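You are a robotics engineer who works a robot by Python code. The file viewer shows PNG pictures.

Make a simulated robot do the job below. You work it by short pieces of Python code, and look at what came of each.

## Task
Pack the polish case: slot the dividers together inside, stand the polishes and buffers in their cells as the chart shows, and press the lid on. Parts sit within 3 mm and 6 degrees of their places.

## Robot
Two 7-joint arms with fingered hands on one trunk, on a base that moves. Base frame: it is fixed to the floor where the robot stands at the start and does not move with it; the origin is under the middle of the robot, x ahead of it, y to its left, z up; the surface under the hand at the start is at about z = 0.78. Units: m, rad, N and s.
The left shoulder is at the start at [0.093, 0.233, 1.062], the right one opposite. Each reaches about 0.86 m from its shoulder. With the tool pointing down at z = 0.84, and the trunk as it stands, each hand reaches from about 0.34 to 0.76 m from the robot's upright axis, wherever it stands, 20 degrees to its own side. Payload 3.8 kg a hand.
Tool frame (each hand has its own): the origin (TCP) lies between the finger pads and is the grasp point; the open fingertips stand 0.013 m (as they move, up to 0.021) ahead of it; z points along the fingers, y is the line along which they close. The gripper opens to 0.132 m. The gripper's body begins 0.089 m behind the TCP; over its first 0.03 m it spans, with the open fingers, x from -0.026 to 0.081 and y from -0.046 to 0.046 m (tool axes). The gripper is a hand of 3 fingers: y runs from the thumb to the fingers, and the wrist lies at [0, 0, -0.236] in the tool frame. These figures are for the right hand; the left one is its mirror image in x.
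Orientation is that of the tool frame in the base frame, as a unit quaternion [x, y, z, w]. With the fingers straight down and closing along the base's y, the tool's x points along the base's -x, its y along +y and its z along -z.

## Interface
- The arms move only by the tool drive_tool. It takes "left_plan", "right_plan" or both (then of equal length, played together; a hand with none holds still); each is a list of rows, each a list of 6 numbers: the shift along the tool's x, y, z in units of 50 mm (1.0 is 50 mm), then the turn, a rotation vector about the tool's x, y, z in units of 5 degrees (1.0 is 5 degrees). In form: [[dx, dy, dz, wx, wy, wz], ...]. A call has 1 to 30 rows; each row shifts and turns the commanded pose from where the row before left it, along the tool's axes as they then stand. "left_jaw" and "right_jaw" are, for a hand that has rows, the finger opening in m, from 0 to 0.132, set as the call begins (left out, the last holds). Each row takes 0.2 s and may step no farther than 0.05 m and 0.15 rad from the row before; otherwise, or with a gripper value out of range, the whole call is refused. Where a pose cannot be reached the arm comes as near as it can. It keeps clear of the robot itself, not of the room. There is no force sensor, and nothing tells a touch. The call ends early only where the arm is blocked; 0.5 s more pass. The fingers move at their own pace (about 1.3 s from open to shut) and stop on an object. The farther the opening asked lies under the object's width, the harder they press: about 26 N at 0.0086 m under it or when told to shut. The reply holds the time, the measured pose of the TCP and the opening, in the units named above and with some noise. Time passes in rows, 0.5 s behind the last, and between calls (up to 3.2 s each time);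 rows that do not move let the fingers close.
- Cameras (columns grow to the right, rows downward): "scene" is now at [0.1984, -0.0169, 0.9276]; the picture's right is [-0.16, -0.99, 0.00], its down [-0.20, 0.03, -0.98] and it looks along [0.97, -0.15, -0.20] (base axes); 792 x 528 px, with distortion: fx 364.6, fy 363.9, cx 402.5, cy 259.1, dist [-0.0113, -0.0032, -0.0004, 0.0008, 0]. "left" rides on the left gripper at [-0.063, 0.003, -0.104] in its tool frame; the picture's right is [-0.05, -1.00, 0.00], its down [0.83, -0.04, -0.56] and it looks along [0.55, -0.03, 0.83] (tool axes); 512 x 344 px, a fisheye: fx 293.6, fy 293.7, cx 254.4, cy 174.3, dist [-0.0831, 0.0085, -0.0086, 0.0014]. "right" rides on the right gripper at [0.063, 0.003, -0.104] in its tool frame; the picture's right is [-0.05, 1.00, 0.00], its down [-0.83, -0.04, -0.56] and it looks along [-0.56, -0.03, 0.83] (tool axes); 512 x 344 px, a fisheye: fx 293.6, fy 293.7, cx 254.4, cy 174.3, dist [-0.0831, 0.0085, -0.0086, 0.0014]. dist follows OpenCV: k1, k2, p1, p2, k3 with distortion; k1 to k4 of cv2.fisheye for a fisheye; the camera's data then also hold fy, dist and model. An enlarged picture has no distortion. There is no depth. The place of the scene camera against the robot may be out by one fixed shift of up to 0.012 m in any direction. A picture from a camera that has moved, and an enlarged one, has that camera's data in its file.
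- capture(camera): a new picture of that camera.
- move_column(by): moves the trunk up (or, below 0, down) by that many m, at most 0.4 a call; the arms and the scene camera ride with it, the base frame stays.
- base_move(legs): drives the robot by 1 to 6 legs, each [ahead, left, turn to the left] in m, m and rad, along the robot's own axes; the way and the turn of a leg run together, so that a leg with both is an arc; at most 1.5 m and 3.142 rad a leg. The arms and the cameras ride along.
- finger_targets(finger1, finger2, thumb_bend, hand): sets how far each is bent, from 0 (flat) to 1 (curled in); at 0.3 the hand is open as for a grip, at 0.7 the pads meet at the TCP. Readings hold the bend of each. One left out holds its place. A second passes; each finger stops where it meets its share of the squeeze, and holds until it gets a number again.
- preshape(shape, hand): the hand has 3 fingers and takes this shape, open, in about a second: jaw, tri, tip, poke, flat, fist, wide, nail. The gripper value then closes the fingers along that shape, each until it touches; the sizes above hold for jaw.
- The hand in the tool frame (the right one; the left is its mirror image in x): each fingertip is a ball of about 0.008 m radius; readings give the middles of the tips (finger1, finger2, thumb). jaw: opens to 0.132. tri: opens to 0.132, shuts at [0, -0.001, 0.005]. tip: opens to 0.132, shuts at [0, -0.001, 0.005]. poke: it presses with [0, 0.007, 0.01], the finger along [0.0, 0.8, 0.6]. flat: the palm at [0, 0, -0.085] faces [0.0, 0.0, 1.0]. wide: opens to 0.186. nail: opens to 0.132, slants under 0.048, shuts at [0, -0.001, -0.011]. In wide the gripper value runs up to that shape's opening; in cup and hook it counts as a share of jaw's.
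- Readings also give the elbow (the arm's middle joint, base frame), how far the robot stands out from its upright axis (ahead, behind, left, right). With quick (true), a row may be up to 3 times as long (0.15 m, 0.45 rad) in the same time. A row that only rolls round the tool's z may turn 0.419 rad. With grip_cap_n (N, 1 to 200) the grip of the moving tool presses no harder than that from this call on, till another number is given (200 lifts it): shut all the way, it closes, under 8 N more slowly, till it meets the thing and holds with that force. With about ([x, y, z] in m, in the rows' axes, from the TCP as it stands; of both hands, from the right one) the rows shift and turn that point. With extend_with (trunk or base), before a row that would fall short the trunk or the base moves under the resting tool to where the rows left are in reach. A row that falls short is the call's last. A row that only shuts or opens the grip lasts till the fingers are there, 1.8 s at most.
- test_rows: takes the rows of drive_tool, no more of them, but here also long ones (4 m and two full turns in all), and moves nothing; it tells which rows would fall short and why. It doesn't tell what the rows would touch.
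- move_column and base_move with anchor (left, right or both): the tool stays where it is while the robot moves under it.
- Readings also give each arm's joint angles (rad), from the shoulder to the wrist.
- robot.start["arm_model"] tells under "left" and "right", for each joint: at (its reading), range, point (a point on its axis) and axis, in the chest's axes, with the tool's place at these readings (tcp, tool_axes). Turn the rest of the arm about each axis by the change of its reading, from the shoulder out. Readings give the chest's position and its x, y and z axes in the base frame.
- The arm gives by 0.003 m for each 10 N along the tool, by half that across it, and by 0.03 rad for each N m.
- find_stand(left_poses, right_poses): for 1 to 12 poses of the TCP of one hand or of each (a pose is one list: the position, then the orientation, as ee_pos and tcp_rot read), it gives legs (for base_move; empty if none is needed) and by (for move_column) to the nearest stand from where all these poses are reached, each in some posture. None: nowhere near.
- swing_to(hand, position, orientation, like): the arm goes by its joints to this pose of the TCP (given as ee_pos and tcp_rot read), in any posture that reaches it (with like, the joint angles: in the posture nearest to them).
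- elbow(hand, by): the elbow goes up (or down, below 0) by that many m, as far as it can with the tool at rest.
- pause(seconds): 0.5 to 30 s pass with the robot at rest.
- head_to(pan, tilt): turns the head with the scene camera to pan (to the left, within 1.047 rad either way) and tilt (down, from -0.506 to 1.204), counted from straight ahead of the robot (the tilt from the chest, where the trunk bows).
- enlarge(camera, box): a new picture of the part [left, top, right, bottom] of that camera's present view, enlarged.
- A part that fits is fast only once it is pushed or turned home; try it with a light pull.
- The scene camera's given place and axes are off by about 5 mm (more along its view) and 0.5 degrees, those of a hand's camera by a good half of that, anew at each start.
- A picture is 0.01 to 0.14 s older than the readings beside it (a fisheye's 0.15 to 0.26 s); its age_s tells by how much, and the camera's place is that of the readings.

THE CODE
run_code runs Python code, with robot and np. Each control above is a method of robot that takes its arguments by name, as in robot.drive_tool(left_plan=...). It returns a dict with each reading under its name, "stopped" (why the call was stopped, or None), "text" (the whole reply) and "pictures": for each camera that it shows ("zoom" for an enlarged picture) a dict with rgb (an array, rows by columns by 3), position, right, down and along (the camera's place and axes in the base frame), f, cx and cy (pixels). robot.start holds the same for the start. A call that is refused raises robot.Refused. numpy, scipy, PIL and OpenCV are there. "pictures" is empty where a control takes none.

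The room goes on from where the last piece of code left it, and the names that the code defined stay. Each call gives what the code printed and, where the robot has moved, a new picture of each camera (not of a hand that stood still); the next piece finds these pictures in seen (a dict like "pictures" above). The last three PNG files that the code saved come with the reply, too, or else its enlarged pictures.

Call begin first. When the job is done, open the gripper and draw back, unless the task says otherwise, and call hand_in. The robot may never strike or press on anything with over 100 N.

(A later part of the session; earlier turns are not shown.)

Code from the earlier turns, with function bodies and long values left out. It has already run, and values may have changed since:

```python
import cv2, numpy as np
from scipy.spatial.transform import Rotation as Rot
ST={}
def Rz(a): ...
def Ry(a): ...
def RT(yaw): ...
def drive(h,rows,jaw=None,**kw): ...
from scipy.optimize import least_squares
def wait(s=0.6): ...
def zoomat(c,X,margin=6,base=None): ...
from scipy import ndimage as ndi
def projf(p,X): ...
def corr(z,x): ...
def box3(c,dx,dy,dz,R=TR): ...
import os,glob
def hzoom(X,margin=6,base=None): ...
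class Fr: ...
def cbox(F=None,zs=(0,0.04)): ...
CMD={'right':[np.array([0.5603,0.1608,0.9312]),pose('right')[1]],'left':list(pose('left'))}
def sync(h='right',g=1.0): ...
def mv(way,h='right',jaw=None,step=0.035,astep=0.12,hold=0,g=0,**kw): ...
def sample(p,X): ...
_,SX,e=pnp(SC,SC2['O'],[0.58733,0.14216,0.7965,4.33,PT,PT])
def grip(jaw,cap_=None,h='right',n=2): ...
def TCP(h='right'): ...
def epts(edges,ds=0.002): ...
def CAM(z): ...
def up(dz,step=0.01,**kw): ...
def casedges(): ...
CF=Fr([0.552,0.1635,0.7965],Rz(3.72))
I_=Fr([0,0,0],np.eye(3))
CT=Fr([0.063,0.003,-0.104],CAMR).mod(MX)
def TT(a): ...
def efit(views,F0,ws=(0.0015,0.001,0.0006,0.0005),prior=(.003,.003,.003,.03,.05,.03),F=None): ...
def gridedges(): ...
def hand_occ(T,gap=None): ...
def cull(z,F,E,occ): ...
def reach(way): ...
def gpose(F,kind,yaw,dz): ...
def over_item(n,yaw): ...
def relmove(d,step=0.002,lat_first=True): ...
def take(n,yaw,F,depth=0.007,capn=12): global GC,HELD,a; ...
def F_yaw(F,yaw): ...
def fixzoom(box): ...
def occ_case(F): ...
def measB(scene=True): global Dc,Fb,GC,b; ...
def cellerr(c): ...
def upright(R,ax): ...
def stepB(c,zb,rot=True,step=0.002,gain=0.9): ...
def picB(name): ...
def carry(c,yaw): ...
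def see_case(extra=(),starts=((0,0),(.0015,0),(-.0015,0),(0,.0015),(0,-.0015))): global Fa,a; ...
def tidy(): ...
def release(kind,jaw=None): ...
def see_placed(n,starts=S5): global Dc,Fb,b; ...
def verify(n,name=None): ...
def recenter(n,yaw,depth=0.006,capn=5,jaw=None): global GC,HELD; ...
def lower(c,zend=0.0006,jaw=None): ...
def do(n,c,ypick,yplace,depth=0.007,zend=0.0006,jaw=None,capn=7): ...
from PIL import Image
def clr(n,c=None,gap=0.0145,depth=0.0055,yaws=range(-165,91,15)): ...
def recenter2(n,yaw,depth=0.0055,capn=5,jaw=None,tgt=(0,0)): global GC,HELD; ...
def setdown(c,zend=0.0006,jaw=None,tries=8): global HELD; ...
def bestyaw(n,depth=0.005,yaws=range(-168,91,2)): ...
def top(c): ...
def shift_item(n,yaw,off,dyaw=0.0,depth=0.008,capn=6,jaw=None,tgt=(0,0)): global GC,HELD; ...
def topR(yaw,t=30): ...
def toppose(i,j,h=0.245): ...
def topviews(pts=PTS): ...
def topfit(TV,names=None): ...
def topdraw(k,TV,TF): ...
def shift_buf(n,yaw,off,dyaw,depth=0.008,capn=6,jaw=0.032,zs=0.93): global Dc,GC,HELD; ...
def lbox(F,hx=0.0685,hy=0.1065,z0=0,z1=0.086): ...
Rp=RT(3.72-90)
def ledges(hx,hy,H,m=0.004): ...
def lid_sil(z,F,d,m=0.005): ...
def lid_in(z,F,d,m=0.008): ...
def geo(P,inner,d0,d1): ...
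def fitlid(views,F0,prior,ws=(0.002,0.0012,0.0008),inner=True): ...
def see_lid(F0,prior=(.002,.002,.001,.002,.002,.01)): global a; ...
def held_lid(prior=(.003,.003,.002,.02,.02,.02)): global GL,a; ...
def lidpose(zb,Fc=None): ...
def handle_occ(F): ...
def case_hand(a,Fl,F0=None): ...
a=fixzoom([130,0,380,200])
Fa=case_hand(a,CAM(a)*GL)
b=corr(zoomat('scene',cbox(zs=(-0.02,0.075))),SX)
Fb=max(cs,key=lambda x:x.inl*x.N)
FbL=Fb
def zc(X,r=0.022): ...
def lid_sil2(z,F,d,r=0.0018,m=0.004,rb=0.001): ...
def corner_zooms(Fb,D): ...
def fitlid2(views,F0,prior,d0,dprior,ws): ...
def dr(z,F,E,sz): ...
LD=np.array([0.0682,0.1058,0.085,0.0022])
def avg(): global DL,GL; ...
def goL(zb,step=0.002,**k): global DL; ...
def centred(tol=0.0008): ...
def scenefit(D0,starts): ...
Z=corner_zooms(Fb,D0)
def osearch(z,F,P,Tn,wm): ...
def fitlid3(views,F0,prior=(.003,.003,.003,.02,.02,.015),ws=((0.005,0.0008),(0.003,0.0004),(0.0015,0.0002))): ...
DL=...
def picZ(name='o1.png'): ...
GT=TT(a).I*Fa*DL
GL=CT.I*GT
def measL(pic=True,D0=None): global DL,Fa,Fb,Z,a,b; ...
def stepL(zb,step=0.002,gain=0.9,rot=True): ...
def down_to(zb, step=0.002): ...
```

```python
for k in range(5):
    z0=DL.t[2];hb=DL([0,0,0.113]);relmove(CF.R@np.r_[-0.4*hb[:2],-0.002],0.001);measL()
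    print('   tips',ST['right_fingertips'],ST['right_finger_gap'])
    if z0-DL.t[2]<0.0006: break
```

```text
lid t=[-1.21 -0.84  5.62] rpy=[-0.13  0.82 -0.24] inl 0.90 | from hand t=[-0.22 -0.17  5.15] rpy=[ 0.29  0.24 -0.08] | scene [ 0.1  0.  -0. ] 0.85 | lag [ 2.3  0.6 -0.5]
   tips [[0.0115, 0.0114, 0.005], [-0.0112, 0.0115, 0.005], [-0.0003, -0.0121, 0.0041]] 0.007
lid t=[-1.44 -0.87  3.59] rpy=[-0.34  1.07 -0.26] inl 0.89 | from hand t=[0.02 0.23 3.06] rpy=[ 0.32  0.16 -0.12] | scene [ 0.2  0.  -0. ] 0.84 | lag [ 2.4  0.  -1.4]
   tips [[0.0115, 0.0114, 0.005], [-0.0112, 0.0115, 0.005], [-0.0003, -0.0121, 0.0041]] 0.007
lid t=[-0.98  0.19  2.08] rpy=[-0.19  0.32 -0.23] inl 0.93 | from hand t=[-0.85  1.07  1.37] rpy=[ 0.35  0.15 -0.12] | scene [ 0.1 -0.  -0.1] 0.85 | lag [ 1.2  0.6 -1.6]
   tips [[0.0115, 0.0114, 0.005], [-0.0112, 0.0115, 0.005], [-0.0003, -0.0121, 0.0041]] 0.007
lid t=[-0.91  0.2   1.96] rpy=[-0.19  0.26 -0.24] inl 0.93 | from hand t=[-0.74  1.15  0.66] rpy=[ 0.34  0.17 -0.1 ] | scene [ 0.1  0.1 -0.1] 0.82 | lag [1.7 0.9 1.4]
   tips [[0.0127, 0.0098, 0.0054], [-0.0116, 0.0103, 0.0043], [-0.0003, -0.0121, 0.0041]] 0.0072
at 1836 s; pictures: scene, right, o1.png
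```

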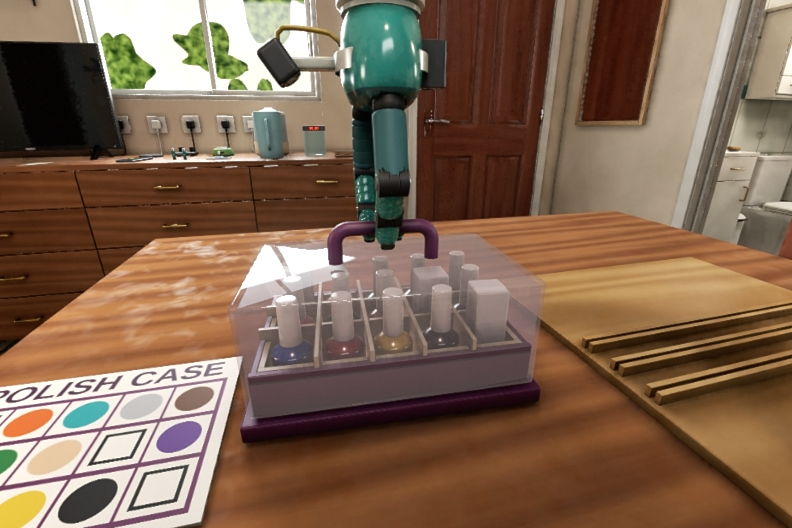

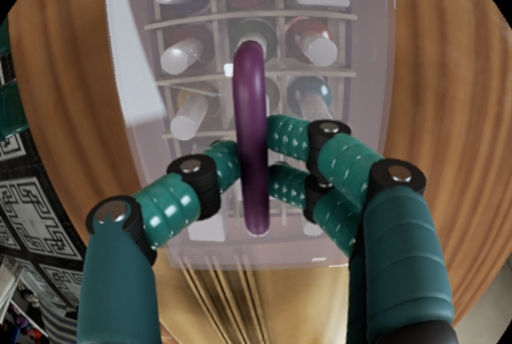

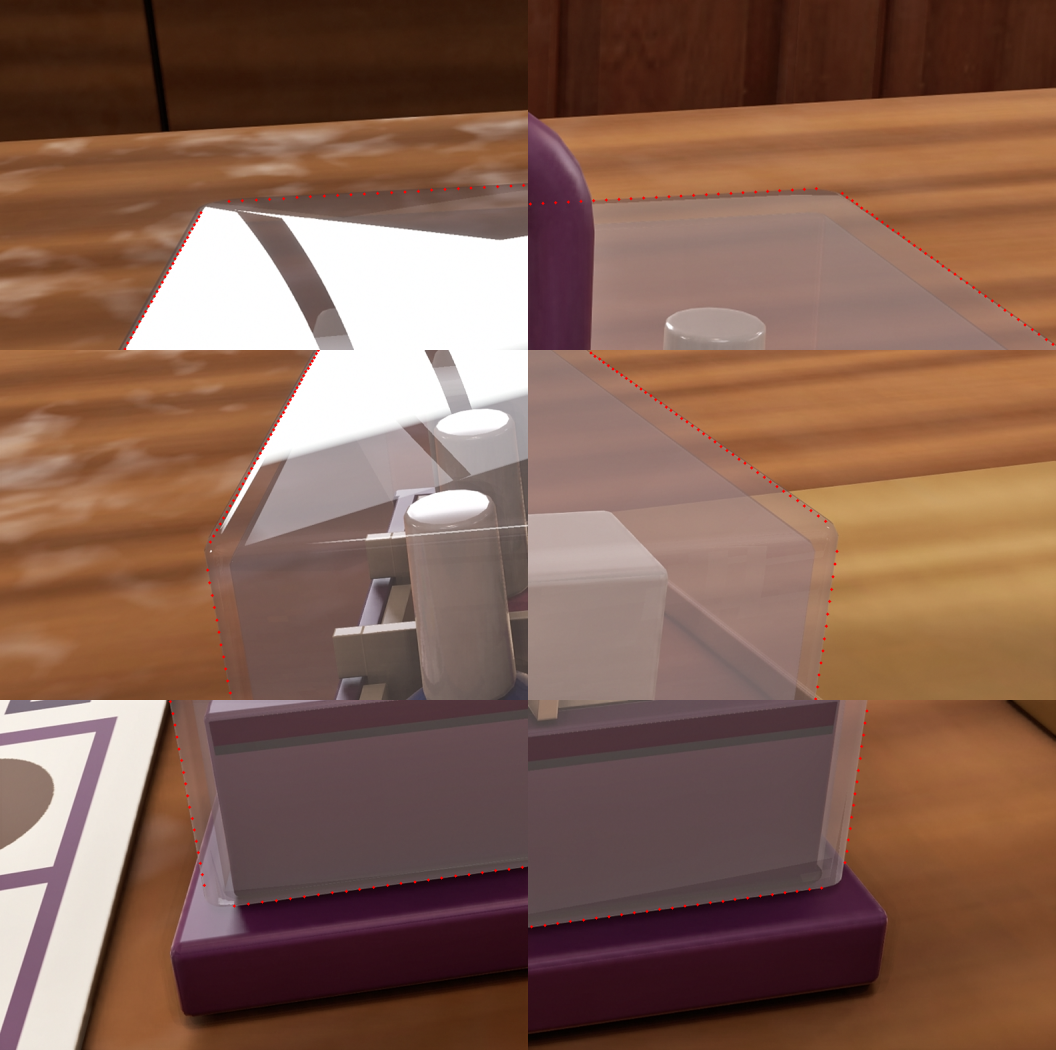

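```python
def rimshots():
    return [cv2.resize(corr(zoomat('scene',box3(Fb([-0.068,sy*0.1,0.002]),0.001,0.02,0.012)),SX)['rgb'],(528,350),interpolation=cv2.INTER_AREA) for sy in(1,-1)]
RS0=rimshots()
up(0.001,0.001)
for cn in(8,2): drive('right',[[0.]*6]*3,0.0,grip_cap_n=cn)
grip(0.05,n=4);drive('right',[[0.]*6]*2,0.05,grip_cap_n=60);sync()
def measS2():
    global b,Fb,DL,Z
    wait(0.8);b=corr(zoomat('scene',cbox(zs=(-0.02,0.075))),SX)
    Fb=efit([(b,I_,cull(b,FbL,casedges()*2+gridedges(),occ_case(FbL)))],FbL,ws=(0.0015,0.001,0.0006),prior=(.0003,.001,.001,.001,.001,.001))
    Z=corner_zooms(Fb,DL);DL=fitlid3([(z,Fb,None) for z in Z],Fr(DL.t,DL.R))
    T=np.mean([TCP().t if wait(0.5) is None else TCP().t for _ in range(2)],0)
    print('lid',DL,'inl %.2f'%DL.inl,'| scene',((Fb.t-FbL.t)*1000).round(1),'%.2f'%Fb.inl,'| tcp z %.4f lag'%T[2],((T-CMD['right'][0])*1000).round(1),'tips',np.array(ST['right_fingertips'])[:,1:].tolist())
measS2()
Rp=RT(3.72-90);ptouch=CF([0,0,0.087+0.008+0.0045])
mv([(ptouch+[0,0,0.003],Rp,0.003)]);measS2()
RS1=rimshots();Image.fromarray(np.vstack([np.hstack(RS0),np.hstack(RS1)])).save('o1.png')
```

```text
gap 0.0485 [[0.0126, 0.0338, 0.0045], [-0.012, 0.0318, 0.006], [-0.0001, -0.0339, 0.0049]]
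lid t=[-0.77  0.18  1.49] rpy=[-0.2  -0.12 -0.23] inl 0.88 | scene [ 0.1  0.  -0. ] 0.83 | tcp z 0.9099 lag [0. 0. 0.] tips [[0.0338, 0.0045], [0.0318, 0.006], [-0.0339, 0.0049]]
Traceback (most recent call last):
  File "code154", line 15, in <module>
    Rp=RT(3.72-90);ptouch=CF([0,0,0.087+0.008+0.0045])
  File "code5", line 6, in RT
    def RT(yaw): return Rz(yaw)@D0
                        ~~~~~~~^~~
ValueError: matmul: Input operand 1 does not have enough dimensions (has 0, gufunc core with signature (n?,k),(k,m?)->(n?,m?) requires 1)
at 1843 s; pictures: scene, right, 3815_zoom.png, 3817_zoom.png, 3819_zoom.png
```

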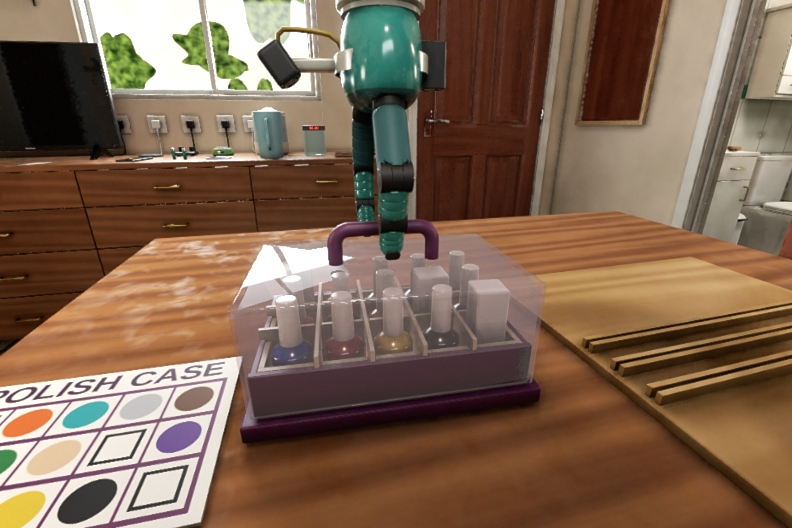

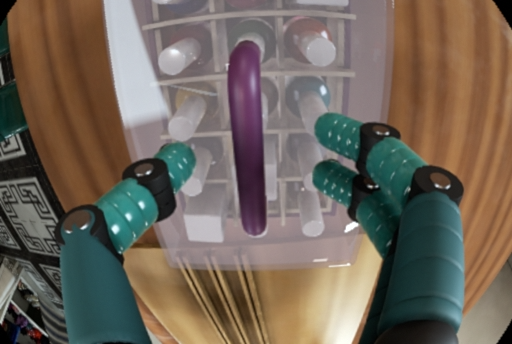

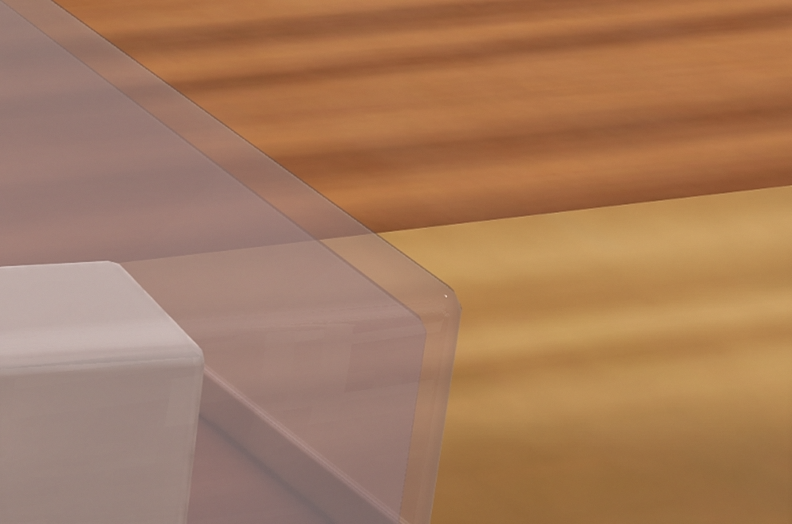

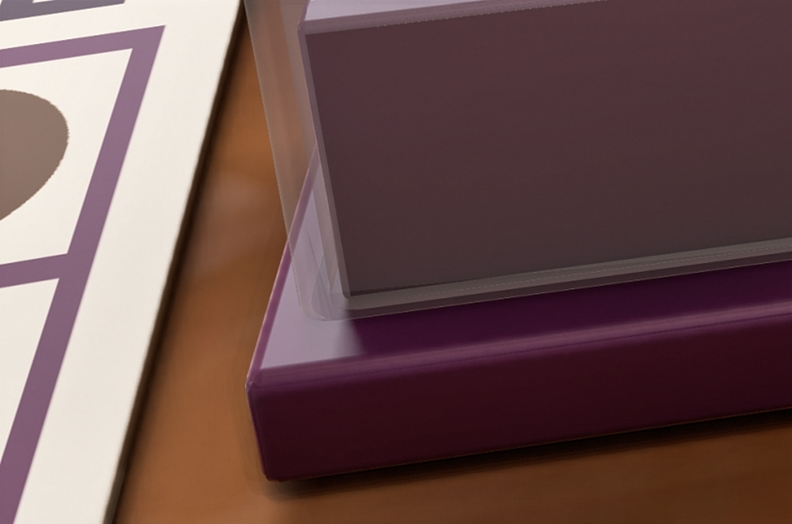

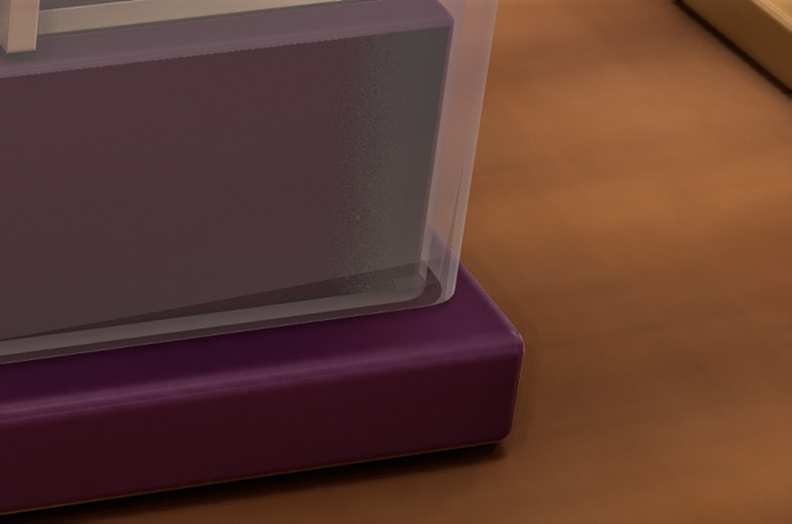

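```python
D0=np.diag([-1.,1,-1])
def RT(yaw): return Rz(yaw)@np.diag([-1.,1,-1])
def hand_check(pic='o1.png'):
    global a,Fa
    wait(0.7);a1=fixzoom([130,0,380,200]);Fa=case_hand(a1,CF*DL);a=fixzoom([70,0,440,300])
    zs=[fixzoom([80,0,200,120]),fixzoom([320,0,440,120]),fixzoom([130,200,380,300])]
    occ=[hand_occ(TT(a)),handle_occ(Fa*DL)]
    Dh=fitlid3([(z,Fa,occ) for z in [a]+zs],Fr(DL.t,np.eye(3)),prior=(.003,.003,.001,.001,.001,.01),ws=((0.004,0.0008),(0.002,0.0004),(0.0012,0.0002)))
    print('case',Fa,'%.2f'%Fa.inl,'lid by hand',Dh,Dh.per)
    ims=[dr(a1,Fa,Fa.V[0][2],(512,512))]+[dr(z,Fa*Dh,E,(512,512)) for z,E in zip([a]+zs[:2],Dh.E)]
    Image.fromarray(np.vstack([np.hstack(ims[:2]),np.hstack(ims[2:])])).save(pic);return Dh
Dh=hand_check()
```

```text
case t=[552.1  163.48 796.13] rpy=[-0.13  0.09  3.74] 0.68 lid by hand t=[1.97 1.73 2.99] rpy=[-0.12  0.01  0.03] [(155, 198), (33, 33), (35, 35), (90, 106)]
at 1844 s; pictures: scene, o1.png
```

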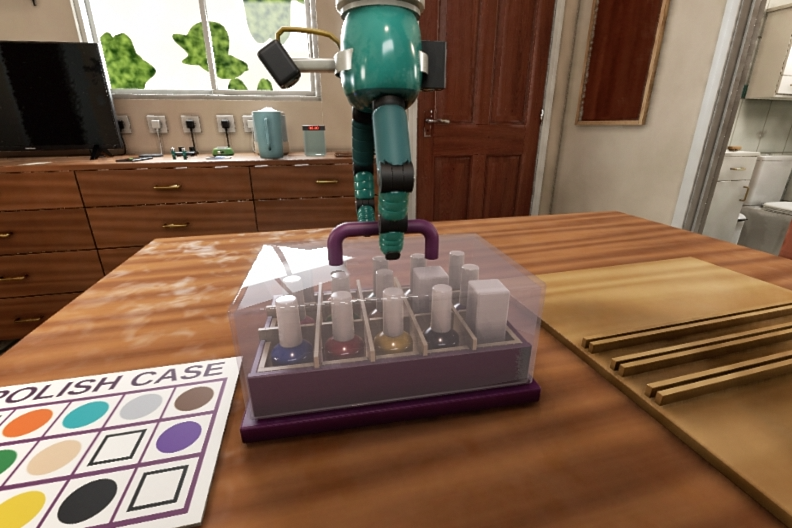

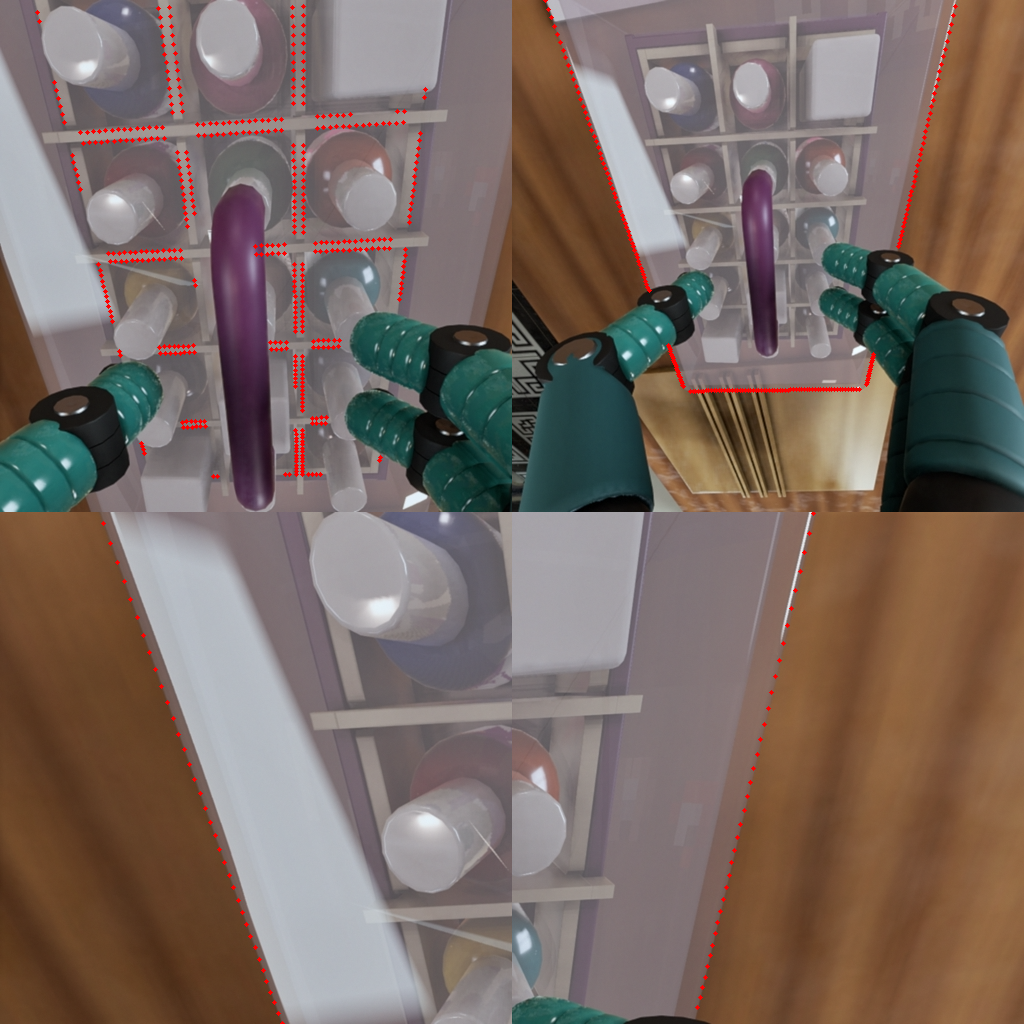

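```python
up(0.06,0.01);Rt=topR(3.7-90)
def lidviews(pts=((0,2.4),(-1.4,0.8),(1.4,0.8),(0,0),(1.4,-1.2),(-1.4,-1.2),(0,-2.4)),h=0.30):
    out=[];c=CMD['right'];reach([([c[0][0],c[0][1],max(0.975,c[0][2])],c[1])]+[(toppose(*q,h),Rt) for q in pts])
    mv([([c[0][0],c[0][1],max(0.975,c[0][2])],c[1],0.015)],jaw=0.13)
    for k,q in enumerate(pts):
        mv([(toppose(*q,h),Rt,0.015)],astep=0.1);wait(0.8)
        z=hzoom(lbox(CF));zs=[hzoom(box3(CF([0,s*0.055,0.07]),0.072,0.056,0.02)) for s in(-1,1)]
        occ=occ_case(CF)+[handle_occ(CF),hand_occ(TT(z))]
        V=[(u,I_,cull(u,CF,casedges()*2+gridedges(),occ)) for u in zs]
        cs=[efit(V,CF.mod(np.array([dx,dy,0,0,0,0])),ws=(0.002,0.001,0.0006),prior=(.002,.002,.0015,.002,.002,.004)) for dx,dy in((0,0),(.0015,0),(-.0015,0),(0,.0015),(0,-.0015))]
        F=max(cs,key=lambda x:x.inl*x.N);F.V=V;out.append((q,z,zs,F));print(q,F,'%.2f %d'%(F.inl,F.N))
    return out
LT=lidviews()
ims=[LT[k][1]['rgb'] for k in(0,1,2,6)];Image.fromarray(np.vstack([np.hstack(ims[:2]),np.hstack(ims[2:])])).save('o1.png')
```

```text
(0, 2.4) t=[551.92 163.87 795.53] rpy=[-0.14  0.54  3.71] 0.71 1220
(-1.4, 0.8) t=[550.45 162.32 796.17] rpy=[-0.02  0.37  3.74] 0.78 1016
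(1.4, 0.8) t=[551.04 162.76 796.97] rpy=[ 0.1  -0.17  3.71] 0.77 891
(0, 0) t=[550.31 162.65 795.6 ] rpy=[0.13 0.24 3.66] 0.74 1180
(1.4, -1.2) t=[554.69 162.96 796.23] rpy=[ 0.1  -0.41  3.7 ] 0.78 1007
(-1.4, -1.2) t=[552.47 162.38 796.19] rpy=[0.08 0.23 3.75] 0.81 1044
(0, -2.4) t=[550.98 162.61 794.95] rpy=[0.21 0.36 3.7 ] 0.77 1346
at 1863 s; pictures: scene, right, o1.png
```

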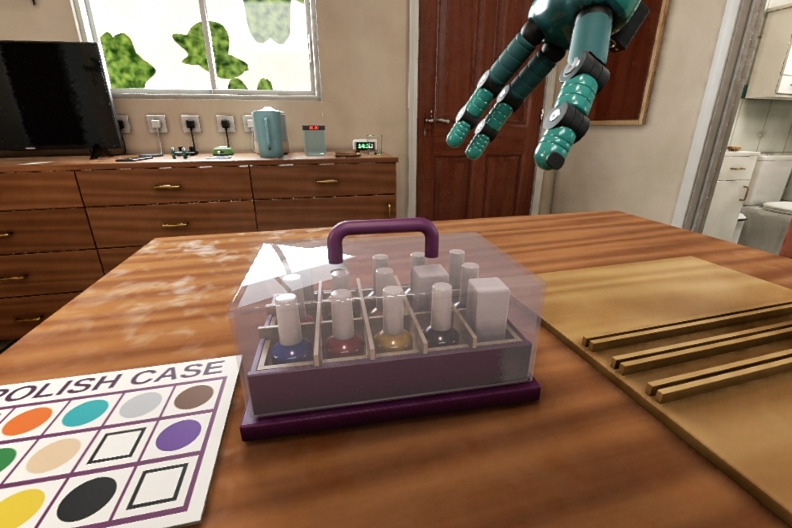

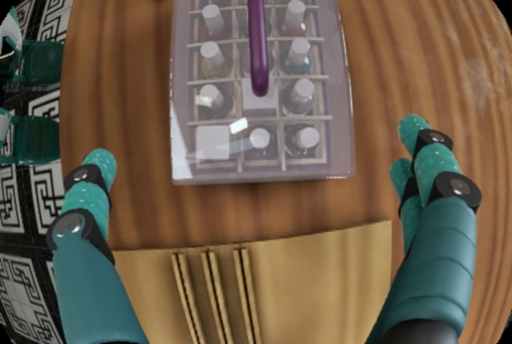

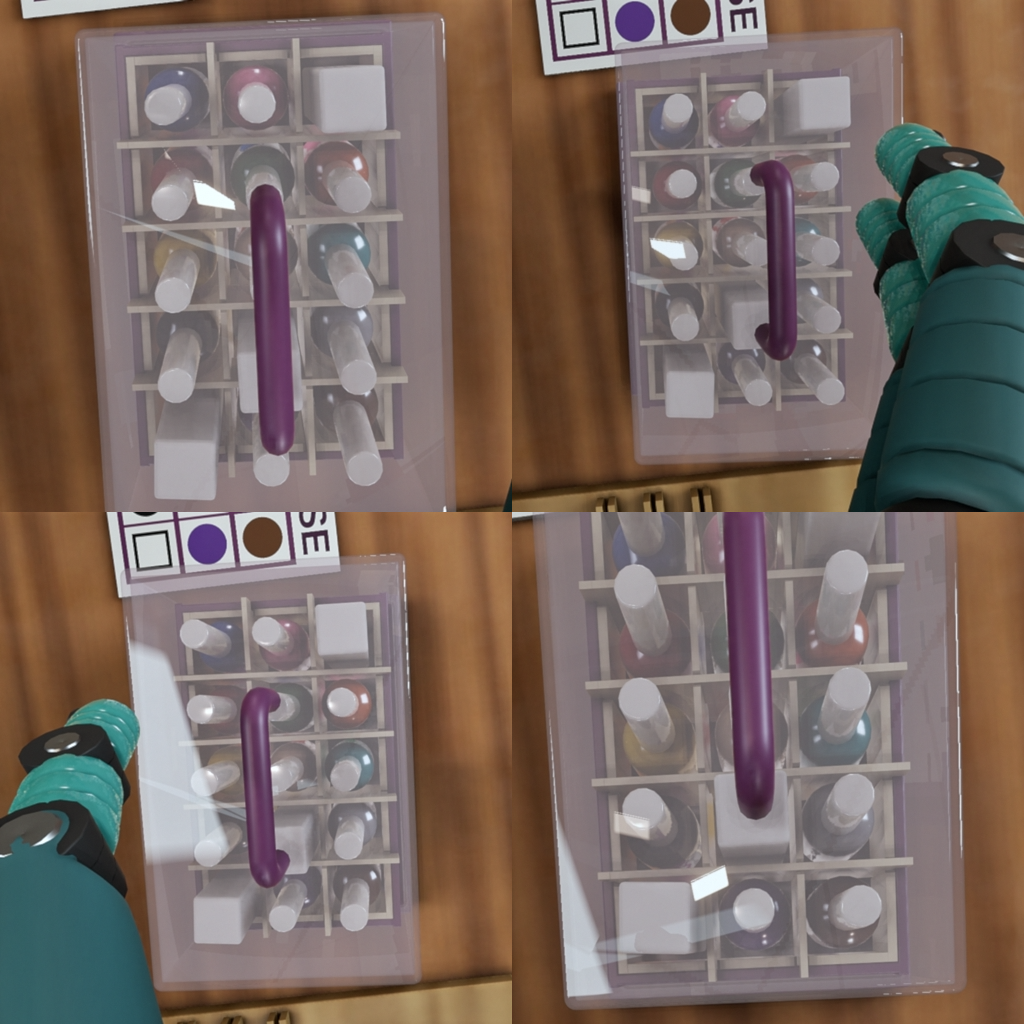

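```python
def lidfit_all(LT,D00,d0,extra=(),dp=0.001):
    x=np.r_[np.zeros(6),d0[:3]]
    for w,sg in((0.005,0.0008),(0.003,0.0004),(0.0015,0.0002)):
        F=D00.mod(x[:6]);dd=x[6:9].copy();M=[]
        for z,B,occ in [(u,Fq,[hand_occ(TT(u))]) for q,z,zs,Fq in LT for u in [z]+zs]+list(extra):
            E=lid_sil2(z,B*F,dd);E=cull(z,B*F,E,occ) if occ else E
            if not E: continue
            P,Tn=epts(E,0.004);m=osearch(z,B*F,P,Tn,w)
            if len(m[0]): M.append((z,B,m))
        def raw_(x):
            Fx=D00.mod(x[:6]);return np.concatenate([((projf(z,(B*Fx)(P*x[6:9]/dd))-q)*n).sum(1)*sc for z,B,(P,q,n,sc) in M])
        def f(x):
            r=raw_(x)/sg;return np.r_[np.sign(r)*np.sqrt(np.log1p(r*r)),x[:6]/[.003,.003,.002,.003,.003,.01],(x[6:]-d0[:3])/[dp,dp,1e-4]]
        x=least_squares(f,x,x_scale=0.001,max_nfev=30).x
    F=D00.mod(x[:6]);r=raw_(x);print('lid',F,'dims',(x[6:]*1000).round(2),'inl %.2f of %d'%(np.mean(np.abs(r)<0.0003),len(r)));F.d=x[6:];return F
Dt=lidfit_all(LT,Fr([0.001,0,0.0015],np.eye(3)),LD)
for v in LT: print(v[0],end=' ');lidfit_all([v],Dt,Dt.d,dp=1e-5)
```

```text
lid t=[ 1.87 -0.07  0.26] rpy=[-0.17 -0.11  0.01] dims [ 69.6  107.42  85.  ] inl 0.73 of 4122
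(0, 2.4) lid t=[1.82 0.02 0.43] rpy=[-0.02 -0.15 -0.01] dims [ 69.59 107.43  85.  ] inl 0.99 of 666
(-1.4, 0.8) lid t=[ 2.09 -0.1   0.26] rpy=[-0.29 -0.26  0.  ] dims [ 69.6  107.42  85.  ] inl 0.84 of 520
(1.4, 0.8) lid t=[ 2.07 -0.29  0.15] rpy=[-0.29  0.    0.13] dims [ 69.6  107.42  85.  ] inl 0.77 of 653
(0, 0) lid t=[ 2.15 -0.1   0.32] rpy=[-0.32 -0.35  0.05] dims [ 69.57 107.44  85.  ] inl 0.83 of 700
(1.4, -1.2) lid t=[-2.04 -0.17 -0.07] rpy=[-0.29  0.2   0.06] dims [ 69.59 107.43  85.  ] inl 0.86 of 618
(-1.4, -1.2) lid t=[1.87 0.18 0.2 ] rpy=[ 0.04 -0.11  0.01] dims [ 69.59 107.43  85.  ] inl 0.86 of 594
(0, -2.4) lid t=[ 1.65 -0.24 -0.  ] rpy=[-0.28 -0.05 -0.  ] dims [ 69.6  107.42  85.  ] inl 0.95 of 579
at 1863 s; pictures: none, as the robot has not moved
```

```python
LD=np.array([0.0696,0.1074,0.085,0.003]);DL=Fr(Dt.t,np.eye(3));measS2()
Rp=RT(3.72-90);HT=0.1135
mv([(CF([0.002,0,HT+0.07]),Rp,0.015)],astep=0.1,jaw=0.04);mv([(CF([0.002,0,HT+0.02]),Rp,0.008)])
def hand_in_case():
    global a,Fa
    wait(0.7);a=fixzoom([130,0,380,200]);occ=[hand_occ(TT(a)),handle_occ(CF*DL)]+occ_case(CF)
    V=[(a,I_,cull(a,CF,casedges()*2+gridedges(),occ))]
    cs=[efit(V,CF.mod(np.array([dx,dy,0,0,0,0])),ws=(0.002,0.001,0.0006),prior=(.002,.002,.0015,.001,.001,.003)) for dx,dy in((0,0),(.001,0),(-.001,0),(0,.001),(0,-.001))]
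    cs=[F for F in cs if np.abs(F.t-CF.t)[:2].max()<0.0022] or cs
    Fa=max(cs,key=lambda x:x.inl*x.N);Fa.V=V;T=Fa.I*TT(a);print('   tcp in case',(T.t*1000).round(1),'case',Fa,'%.2f'%Fa.inl);return T
for zt in(HT+0.004,HT,HT):
    T=hand_in_case();e=np.array([0.0019,0,zt])-T.t
    if np.abs(e).max()>0.0006: relmove(CF.R@e,0.003)
T=hand_in_case()
grip(0.0,20,n=5);T0=hand_in_case();measS2();z0=DL.t[2]
up(0.002,0.001);T=hand_in_case();measS2();print('lid rose',(DL.t[2]-z0)*1000,'hand rose',(T.t[2]-T0.t[2])*1000)
os.remove('o1.png');picZ()
```

```text
lid t=[ 2.27 -0.54  0.09] rpy=[-0.01 -0.14 -0.03] inl 0.77 | scene [ 0.1  0.  -0.1] 0.86 | tcp z 0.9733 lag [ 0.6  1.3 -1.2] tips [[0.0729, 0.0055], [0.0725, 0.0045], [-0.0736, 0.0036]]
   tcp in case [  0.5   0.4 132.9] case t=[552.9  162.73 795.84] rpy=[-0.13  0.1   3.72] 0.71
   tcp in case [  1.6  -0.5 118.1] case t=[551.94 162.64 795.59] rpy=[-0.09  0.1   3.64] 0.70
   tcp in case [  2.9   0.4 113.1] case t=[551.6  163.1  795.65] rpy=[-0.1   0.06  3.73] 0.70
   tcp in case [  1.7  -0.4 113.1] case t=[551.73 162.94 795.03] rpy=[-0.13  0.09  3.7 ] 0.69
gap 0.0073 [[0.0114, 0.0113, 0.0046], [-0.0127, 0.0105, 0.0042], [-0.0002, -0.0105, 0.0027]]
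   tcp in case [  0.9  -0.2 112.7] case t=[551.53 162.39 796.17] rpy=[-0.15  0.11  3.72] 0.74
lid t=[1.55 0.27 1.36] rpy=[0.4  0.24 0.09] inl 0.82 | scene [ 0.1  0.1 -0. ] 0.85 | tcp z 0.9093 lag [-0.7 -1.  -1.1] tips [[0.0113, 0.0046], [0.0105, 0.0042], [-0.0105, 0.0027]]
   tcp in case [  1.7  -0.5 116. ] case t=[552.13 163.57 796.07] rpy=[-0.14  0.12  3.71] 0.76
lid t=[1.71 0.38 4.4 ] rpy=[ 0.52  0.47 -0.03] inl 0.77 | scene [ 0.1  0.  -0. ] 0.85 | tcp z 0.9129 lag [-1.5  0.3  0.5] tips [[0.0113, 0.0046], [0.0105, 0.0042], [-0.0105, 0.0027]]
lid rose 3.038405314437227 hand rose 3.2716471495823907
at 1883 s; pictures: scene, right, o1.png
```

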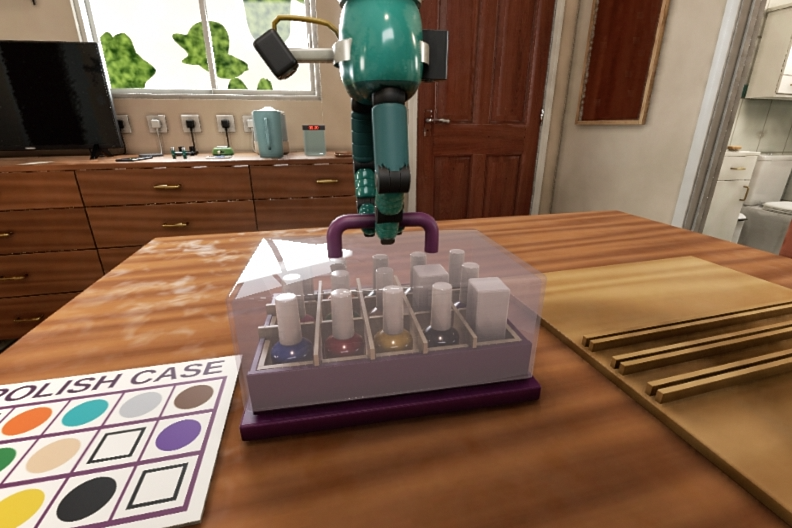

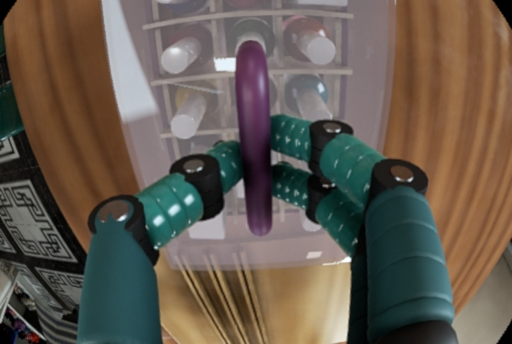

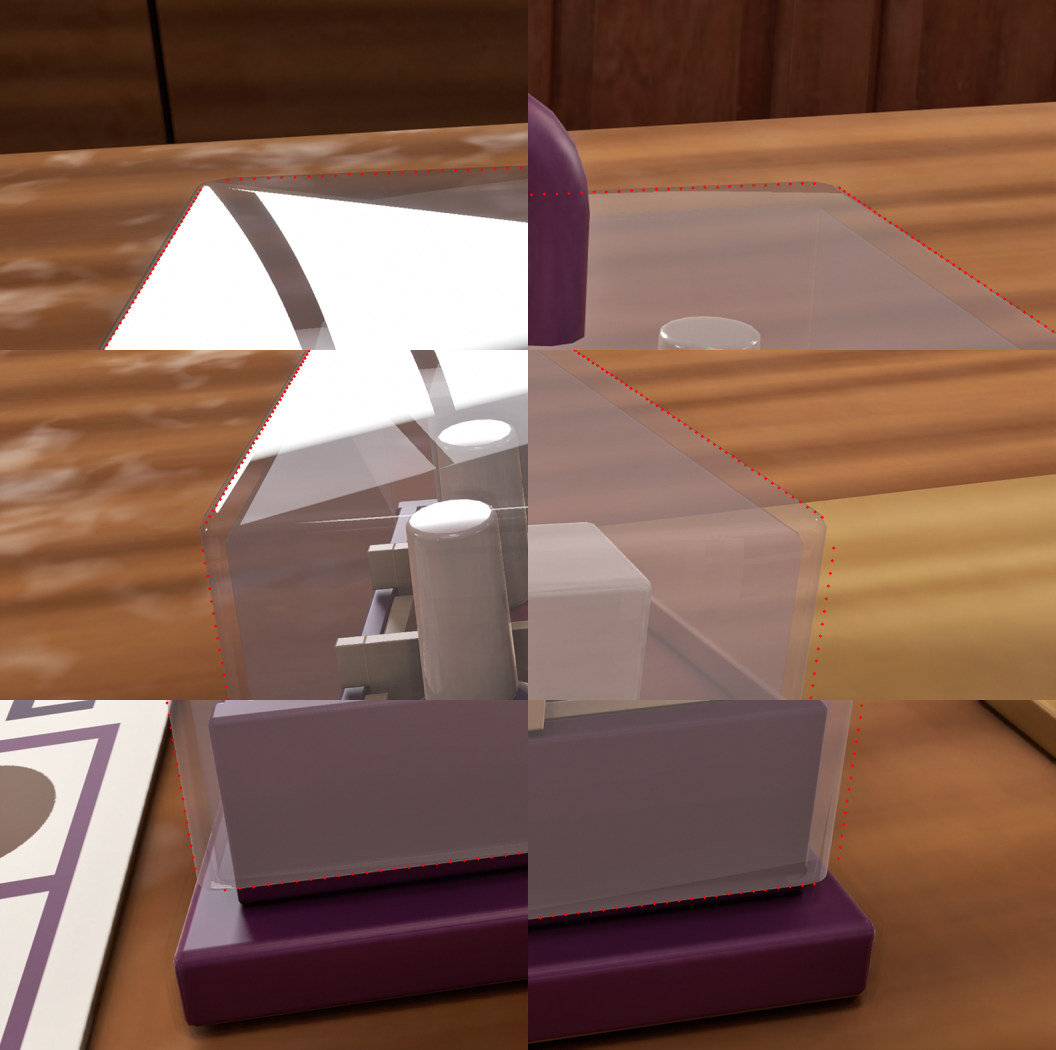

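```python
def lid_by_hand():
    T=hand_in_case();a2=fixzoom([70,0,440,300]);zs=[fixzoom([80,0,200,120]),fixzoom([320,0,440,120]),fixzoom([130,200,380,300])]
    occ=[hand_occ(TT(a)),handle_occ(Fa*DL)]
    Dh=fitlid3([(z,Fa,occ) for z in [a2]+zs],Fr([T.t[0],DL.t[1],DL.t[2]],np.eye(3)),prior=(.003,.003,.001,.001,.001,.01),ws=((0.004,0.0008),(0.002,0.0004),(0.0012,0.0002)))
    print('   lid by hand',Dh,Dh.per);return Dh
for k in range(7):
    Dh=lid_by_hand();e=np.array([Dh.t[0],(DL.t[1]+Dh.t[1])/2,DL.t[2]-0.0008])
    if abs(e[0])<0.0006 and abs(e[1])<0.0007 and e[2]<0.0005: break
    if np.abs(e).max()>0.005: raise RuntimeError('check')
    if DL.t[2]<0.0006: up(0.0012,0.001);measS2();continue
    rv=Rot.from_matrix(DL.R).as_rotvec()*[1,0,0];cm=CMD['right']
    mv([(cm[0]-CF.R@(e*[0.9,0.9,1]),cm[1],0.001)]);measS2()
picZ()
```

```text
tcp in case [  1.8  -0.5 115.9] case t=[552.15 163.56 796.12] rpy=[-0.13  0.09  3.7 ] 0.76
   lid by hand t=[1.7  1.04 4.85] rpy=[0.08 0.26 0.02] [(131, 188), (33, 34), (35, 36), (82, 91)]
lid t=[ 0.29 -1.04  0.67] rpy=[ 0.07  0.24 -0.23] inl 0.80 | scene [ 0.1  0.  -0.1] 0.84 | tcp z 0.9083 lag [-1.1 -1.2 -0.5] tips [[0.0113, 0.0046], [0.0105, 0.0042], [-0.0105, 0.0027]]
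   tcp in case [ -0.3  -1.1 112.1] case t=[551.79 164.06 796.34] rpy=[-0.09  0.12  3.71] 0.72
   lid by hand t=[-0.11 -0.64  1.02] rpy=[-0.04  0.18 -0.43] [(138, 187), (33, 33), (35, 35), (82, 90)]
lid t=[ 0.04 -1.05  0.75] rpy=[ 0.07  0.31 -0.49] inl 0.79 | scene [ 0.1  0.  -0.1] 0.86 | tcp z 0.9083 lag [-1.2 -1.9 -0.6] tips [[0.0113, 0.0046], [0.0105, 0.0042], [-0.0105, 0.0027]]
   tcp in case [ -0.3  -1.1 112.2] case t=[551.82 164.01 796.38] rpy=[-0.09  0.13  3.7 ] 0.72
   lid by hand t=[-0.06 -0.61  0.99] rpy=[-0.06  0.18 -0.48] [(139, 187), (34, 34), (36, 36), (82, 91)]
lid t=[ 0.72 -0.6   0.98] rpy=[-0.24  0.16 -0.78] inl 0.78 | scene [ 0.1  0.1 -0.1] 0.83 | tcp z 0.9100 lag [-2.6 -1.7  1. ] tips [[0.0113, 0.0046], [0.0105, 0.0042], [-0.0105, 0.0027]]
   tcp in case [  0.   -0.1 112.4] case t=[552.91 162.51 796.28] rpy=[-0.12  0.12  3.8 ] 0.74
   lid by hand t=[ 0.34 -0.48  1.18] rpy=[-0.19  0.17 -0.8 ] [(139, 190), (33, 33), (31, 36), (83, 94)]
at 1894 s; pictures: scene, right, o1.png
```

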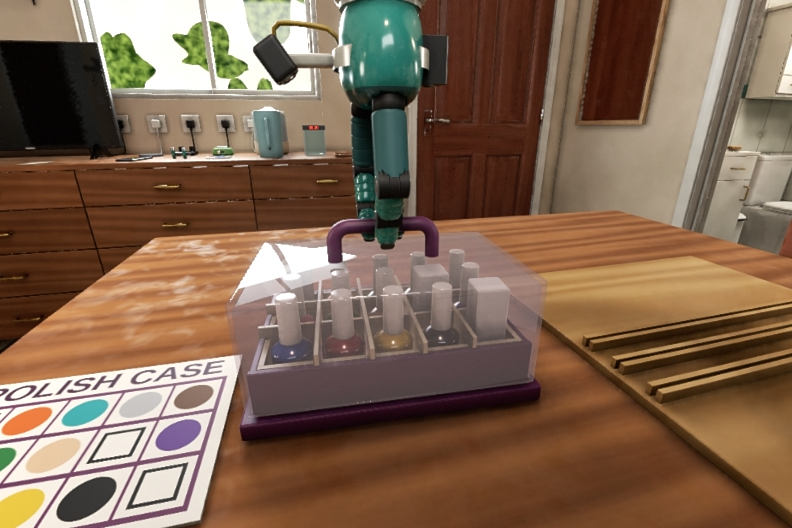

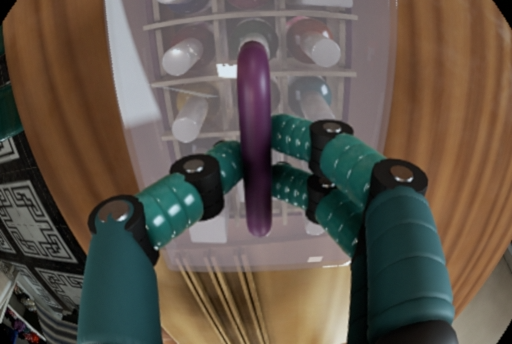

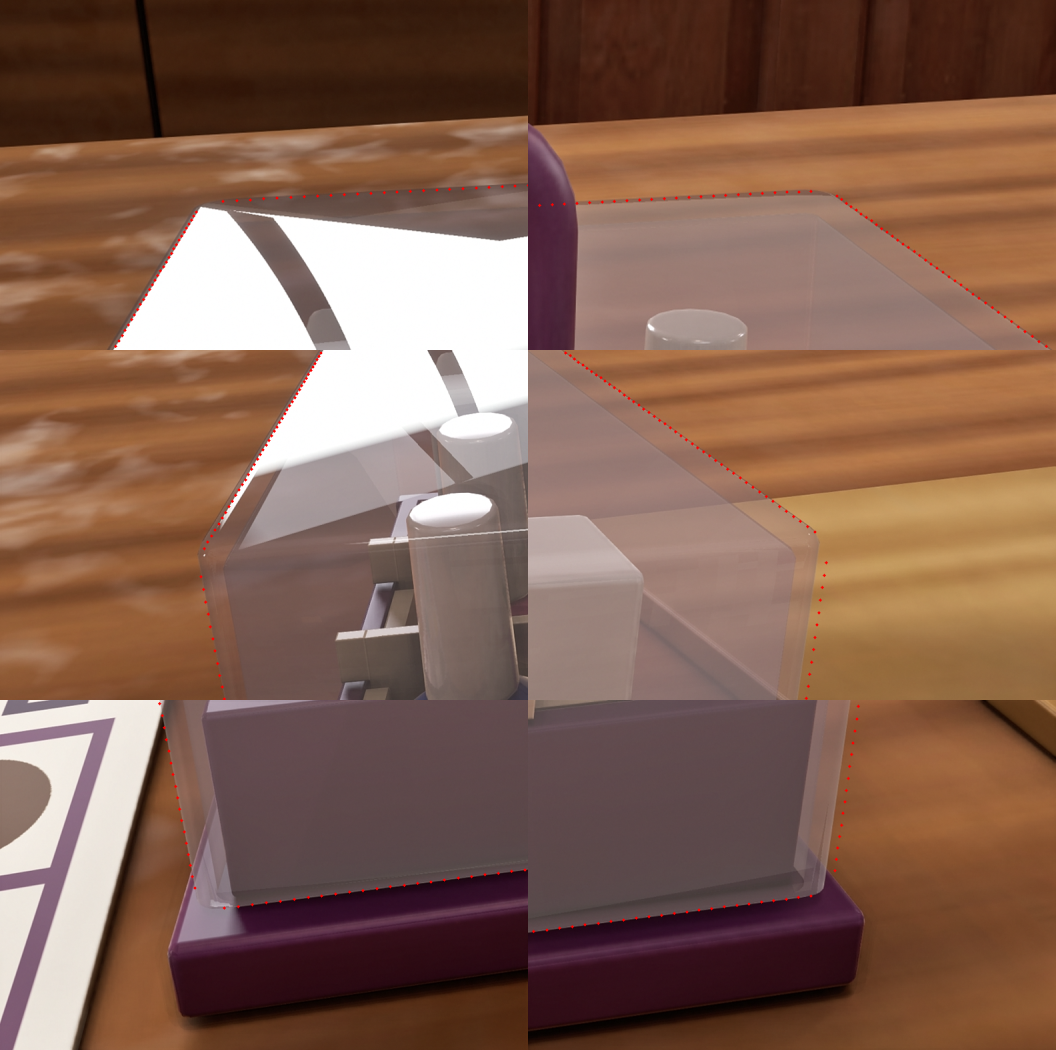

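```python
for k in range(5):
    yw=np.degrees(np.arctan2(Dh.R[1,0],Dh.R[0,0]));e=np.array([Dh.t[0],(DL.t[1]+Dh.t[1])/2,DL.t[2]-0.001])
    if abs(yw)<0.35 and np.abs(e[:2]).max()<0.0008 and e[2]<0.0008: break
    cm=CMD['right'];mv([(cm[0]-CF.R@(e*[0.8,0.8,1]),Rz(-0.8*yw)@cm[1],0.001)]);measS2();Dh=lid_by_hand()
for cn in(8,3,1): drive('right',[[0.]*6]*3,0.0,grip_cap_n=cn)
grip(0.05,n=4);drive('right',[[0.]*6]*2,0.05,grip_cap_n=60);sync()
measS2();Dh=lid_by_hand();picZ()
```

```text
lid t=[ 0.56 -0.24  1.29] rpy=[-0.59 -0.16 -0.29] inl 0.76 | scene [ 0.1 -0.  -0.1] 0.82 | tcp z 0.9091 lag [-1.7 -0.8  0.1] tips [[0.0113, 0.0046], [0.0105, 0.0042], [-0.0105, 0.0027]]
   tcp in case [ -0.6   1.  112.7] case t=[551.84 162.06 795.11] rpy=[-0.1   0.18  3.8 ] 0.76
   lid by hand t=[-0.06 -0.6   1.31] rpy=[-0.25  0.13 -0.47] [(123, 185), (34, 34), (29, 36), (78, 89)]
lid t=[0.75 0.13 0.74] rpy=[-0.33 -0.15 -0.11] inl 0.78 | scene [ 0.1 -0.  -0.1] 0.86 | tcp z 0.9085 lag [-1.6 -1.3 -0.2] tips [[0.0113, 0.0046], [0.0105, 0.0042], [-0.0105, 0.0027]]
   tcp in case [ -0.6   0.9 112. ] case t=[551.56 163.47 797.04] rpy=[-0.11  0.18  3.79] 0.74
   lid by hand t=[0.13 0.23 0.91] rpy=[-0.18  0.07 -0.14] [(143, 191), (33, 33), (29, 36), (87, 93)]
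gap 0.0496 [[0.0121, 0.0328, 0.0047], [-0.0121, 0.0333, 0.0046], [0.0008, -0.0347, 0.0047]]
lid t=[0.48 0.4  0.11] rpy=[ 0.   -0.17 -0.02] inl 0.79 | scene [ 0.1  0.  -0.1] 0.85 | tcp z 0.9089 lag [0. 0. 0.] tips [[0.0328, 0.0047], [0.0333, 0.0046], [-0.0347, 0.0047]]
   tcp in case [ -0.7   1.7 112.3] case t=[552.37 162.6  796.49] rpy=[-0.16  0.17  3.71] 0.65
   lid by hand t=[-0.22  0.2   0.05] rpy=[ 0.15  0.03 -0.17] [(151, 203), (34, 34), (29, 36), (102, 112)]
at 1907 s; pictures: scene, right, o1.png
```

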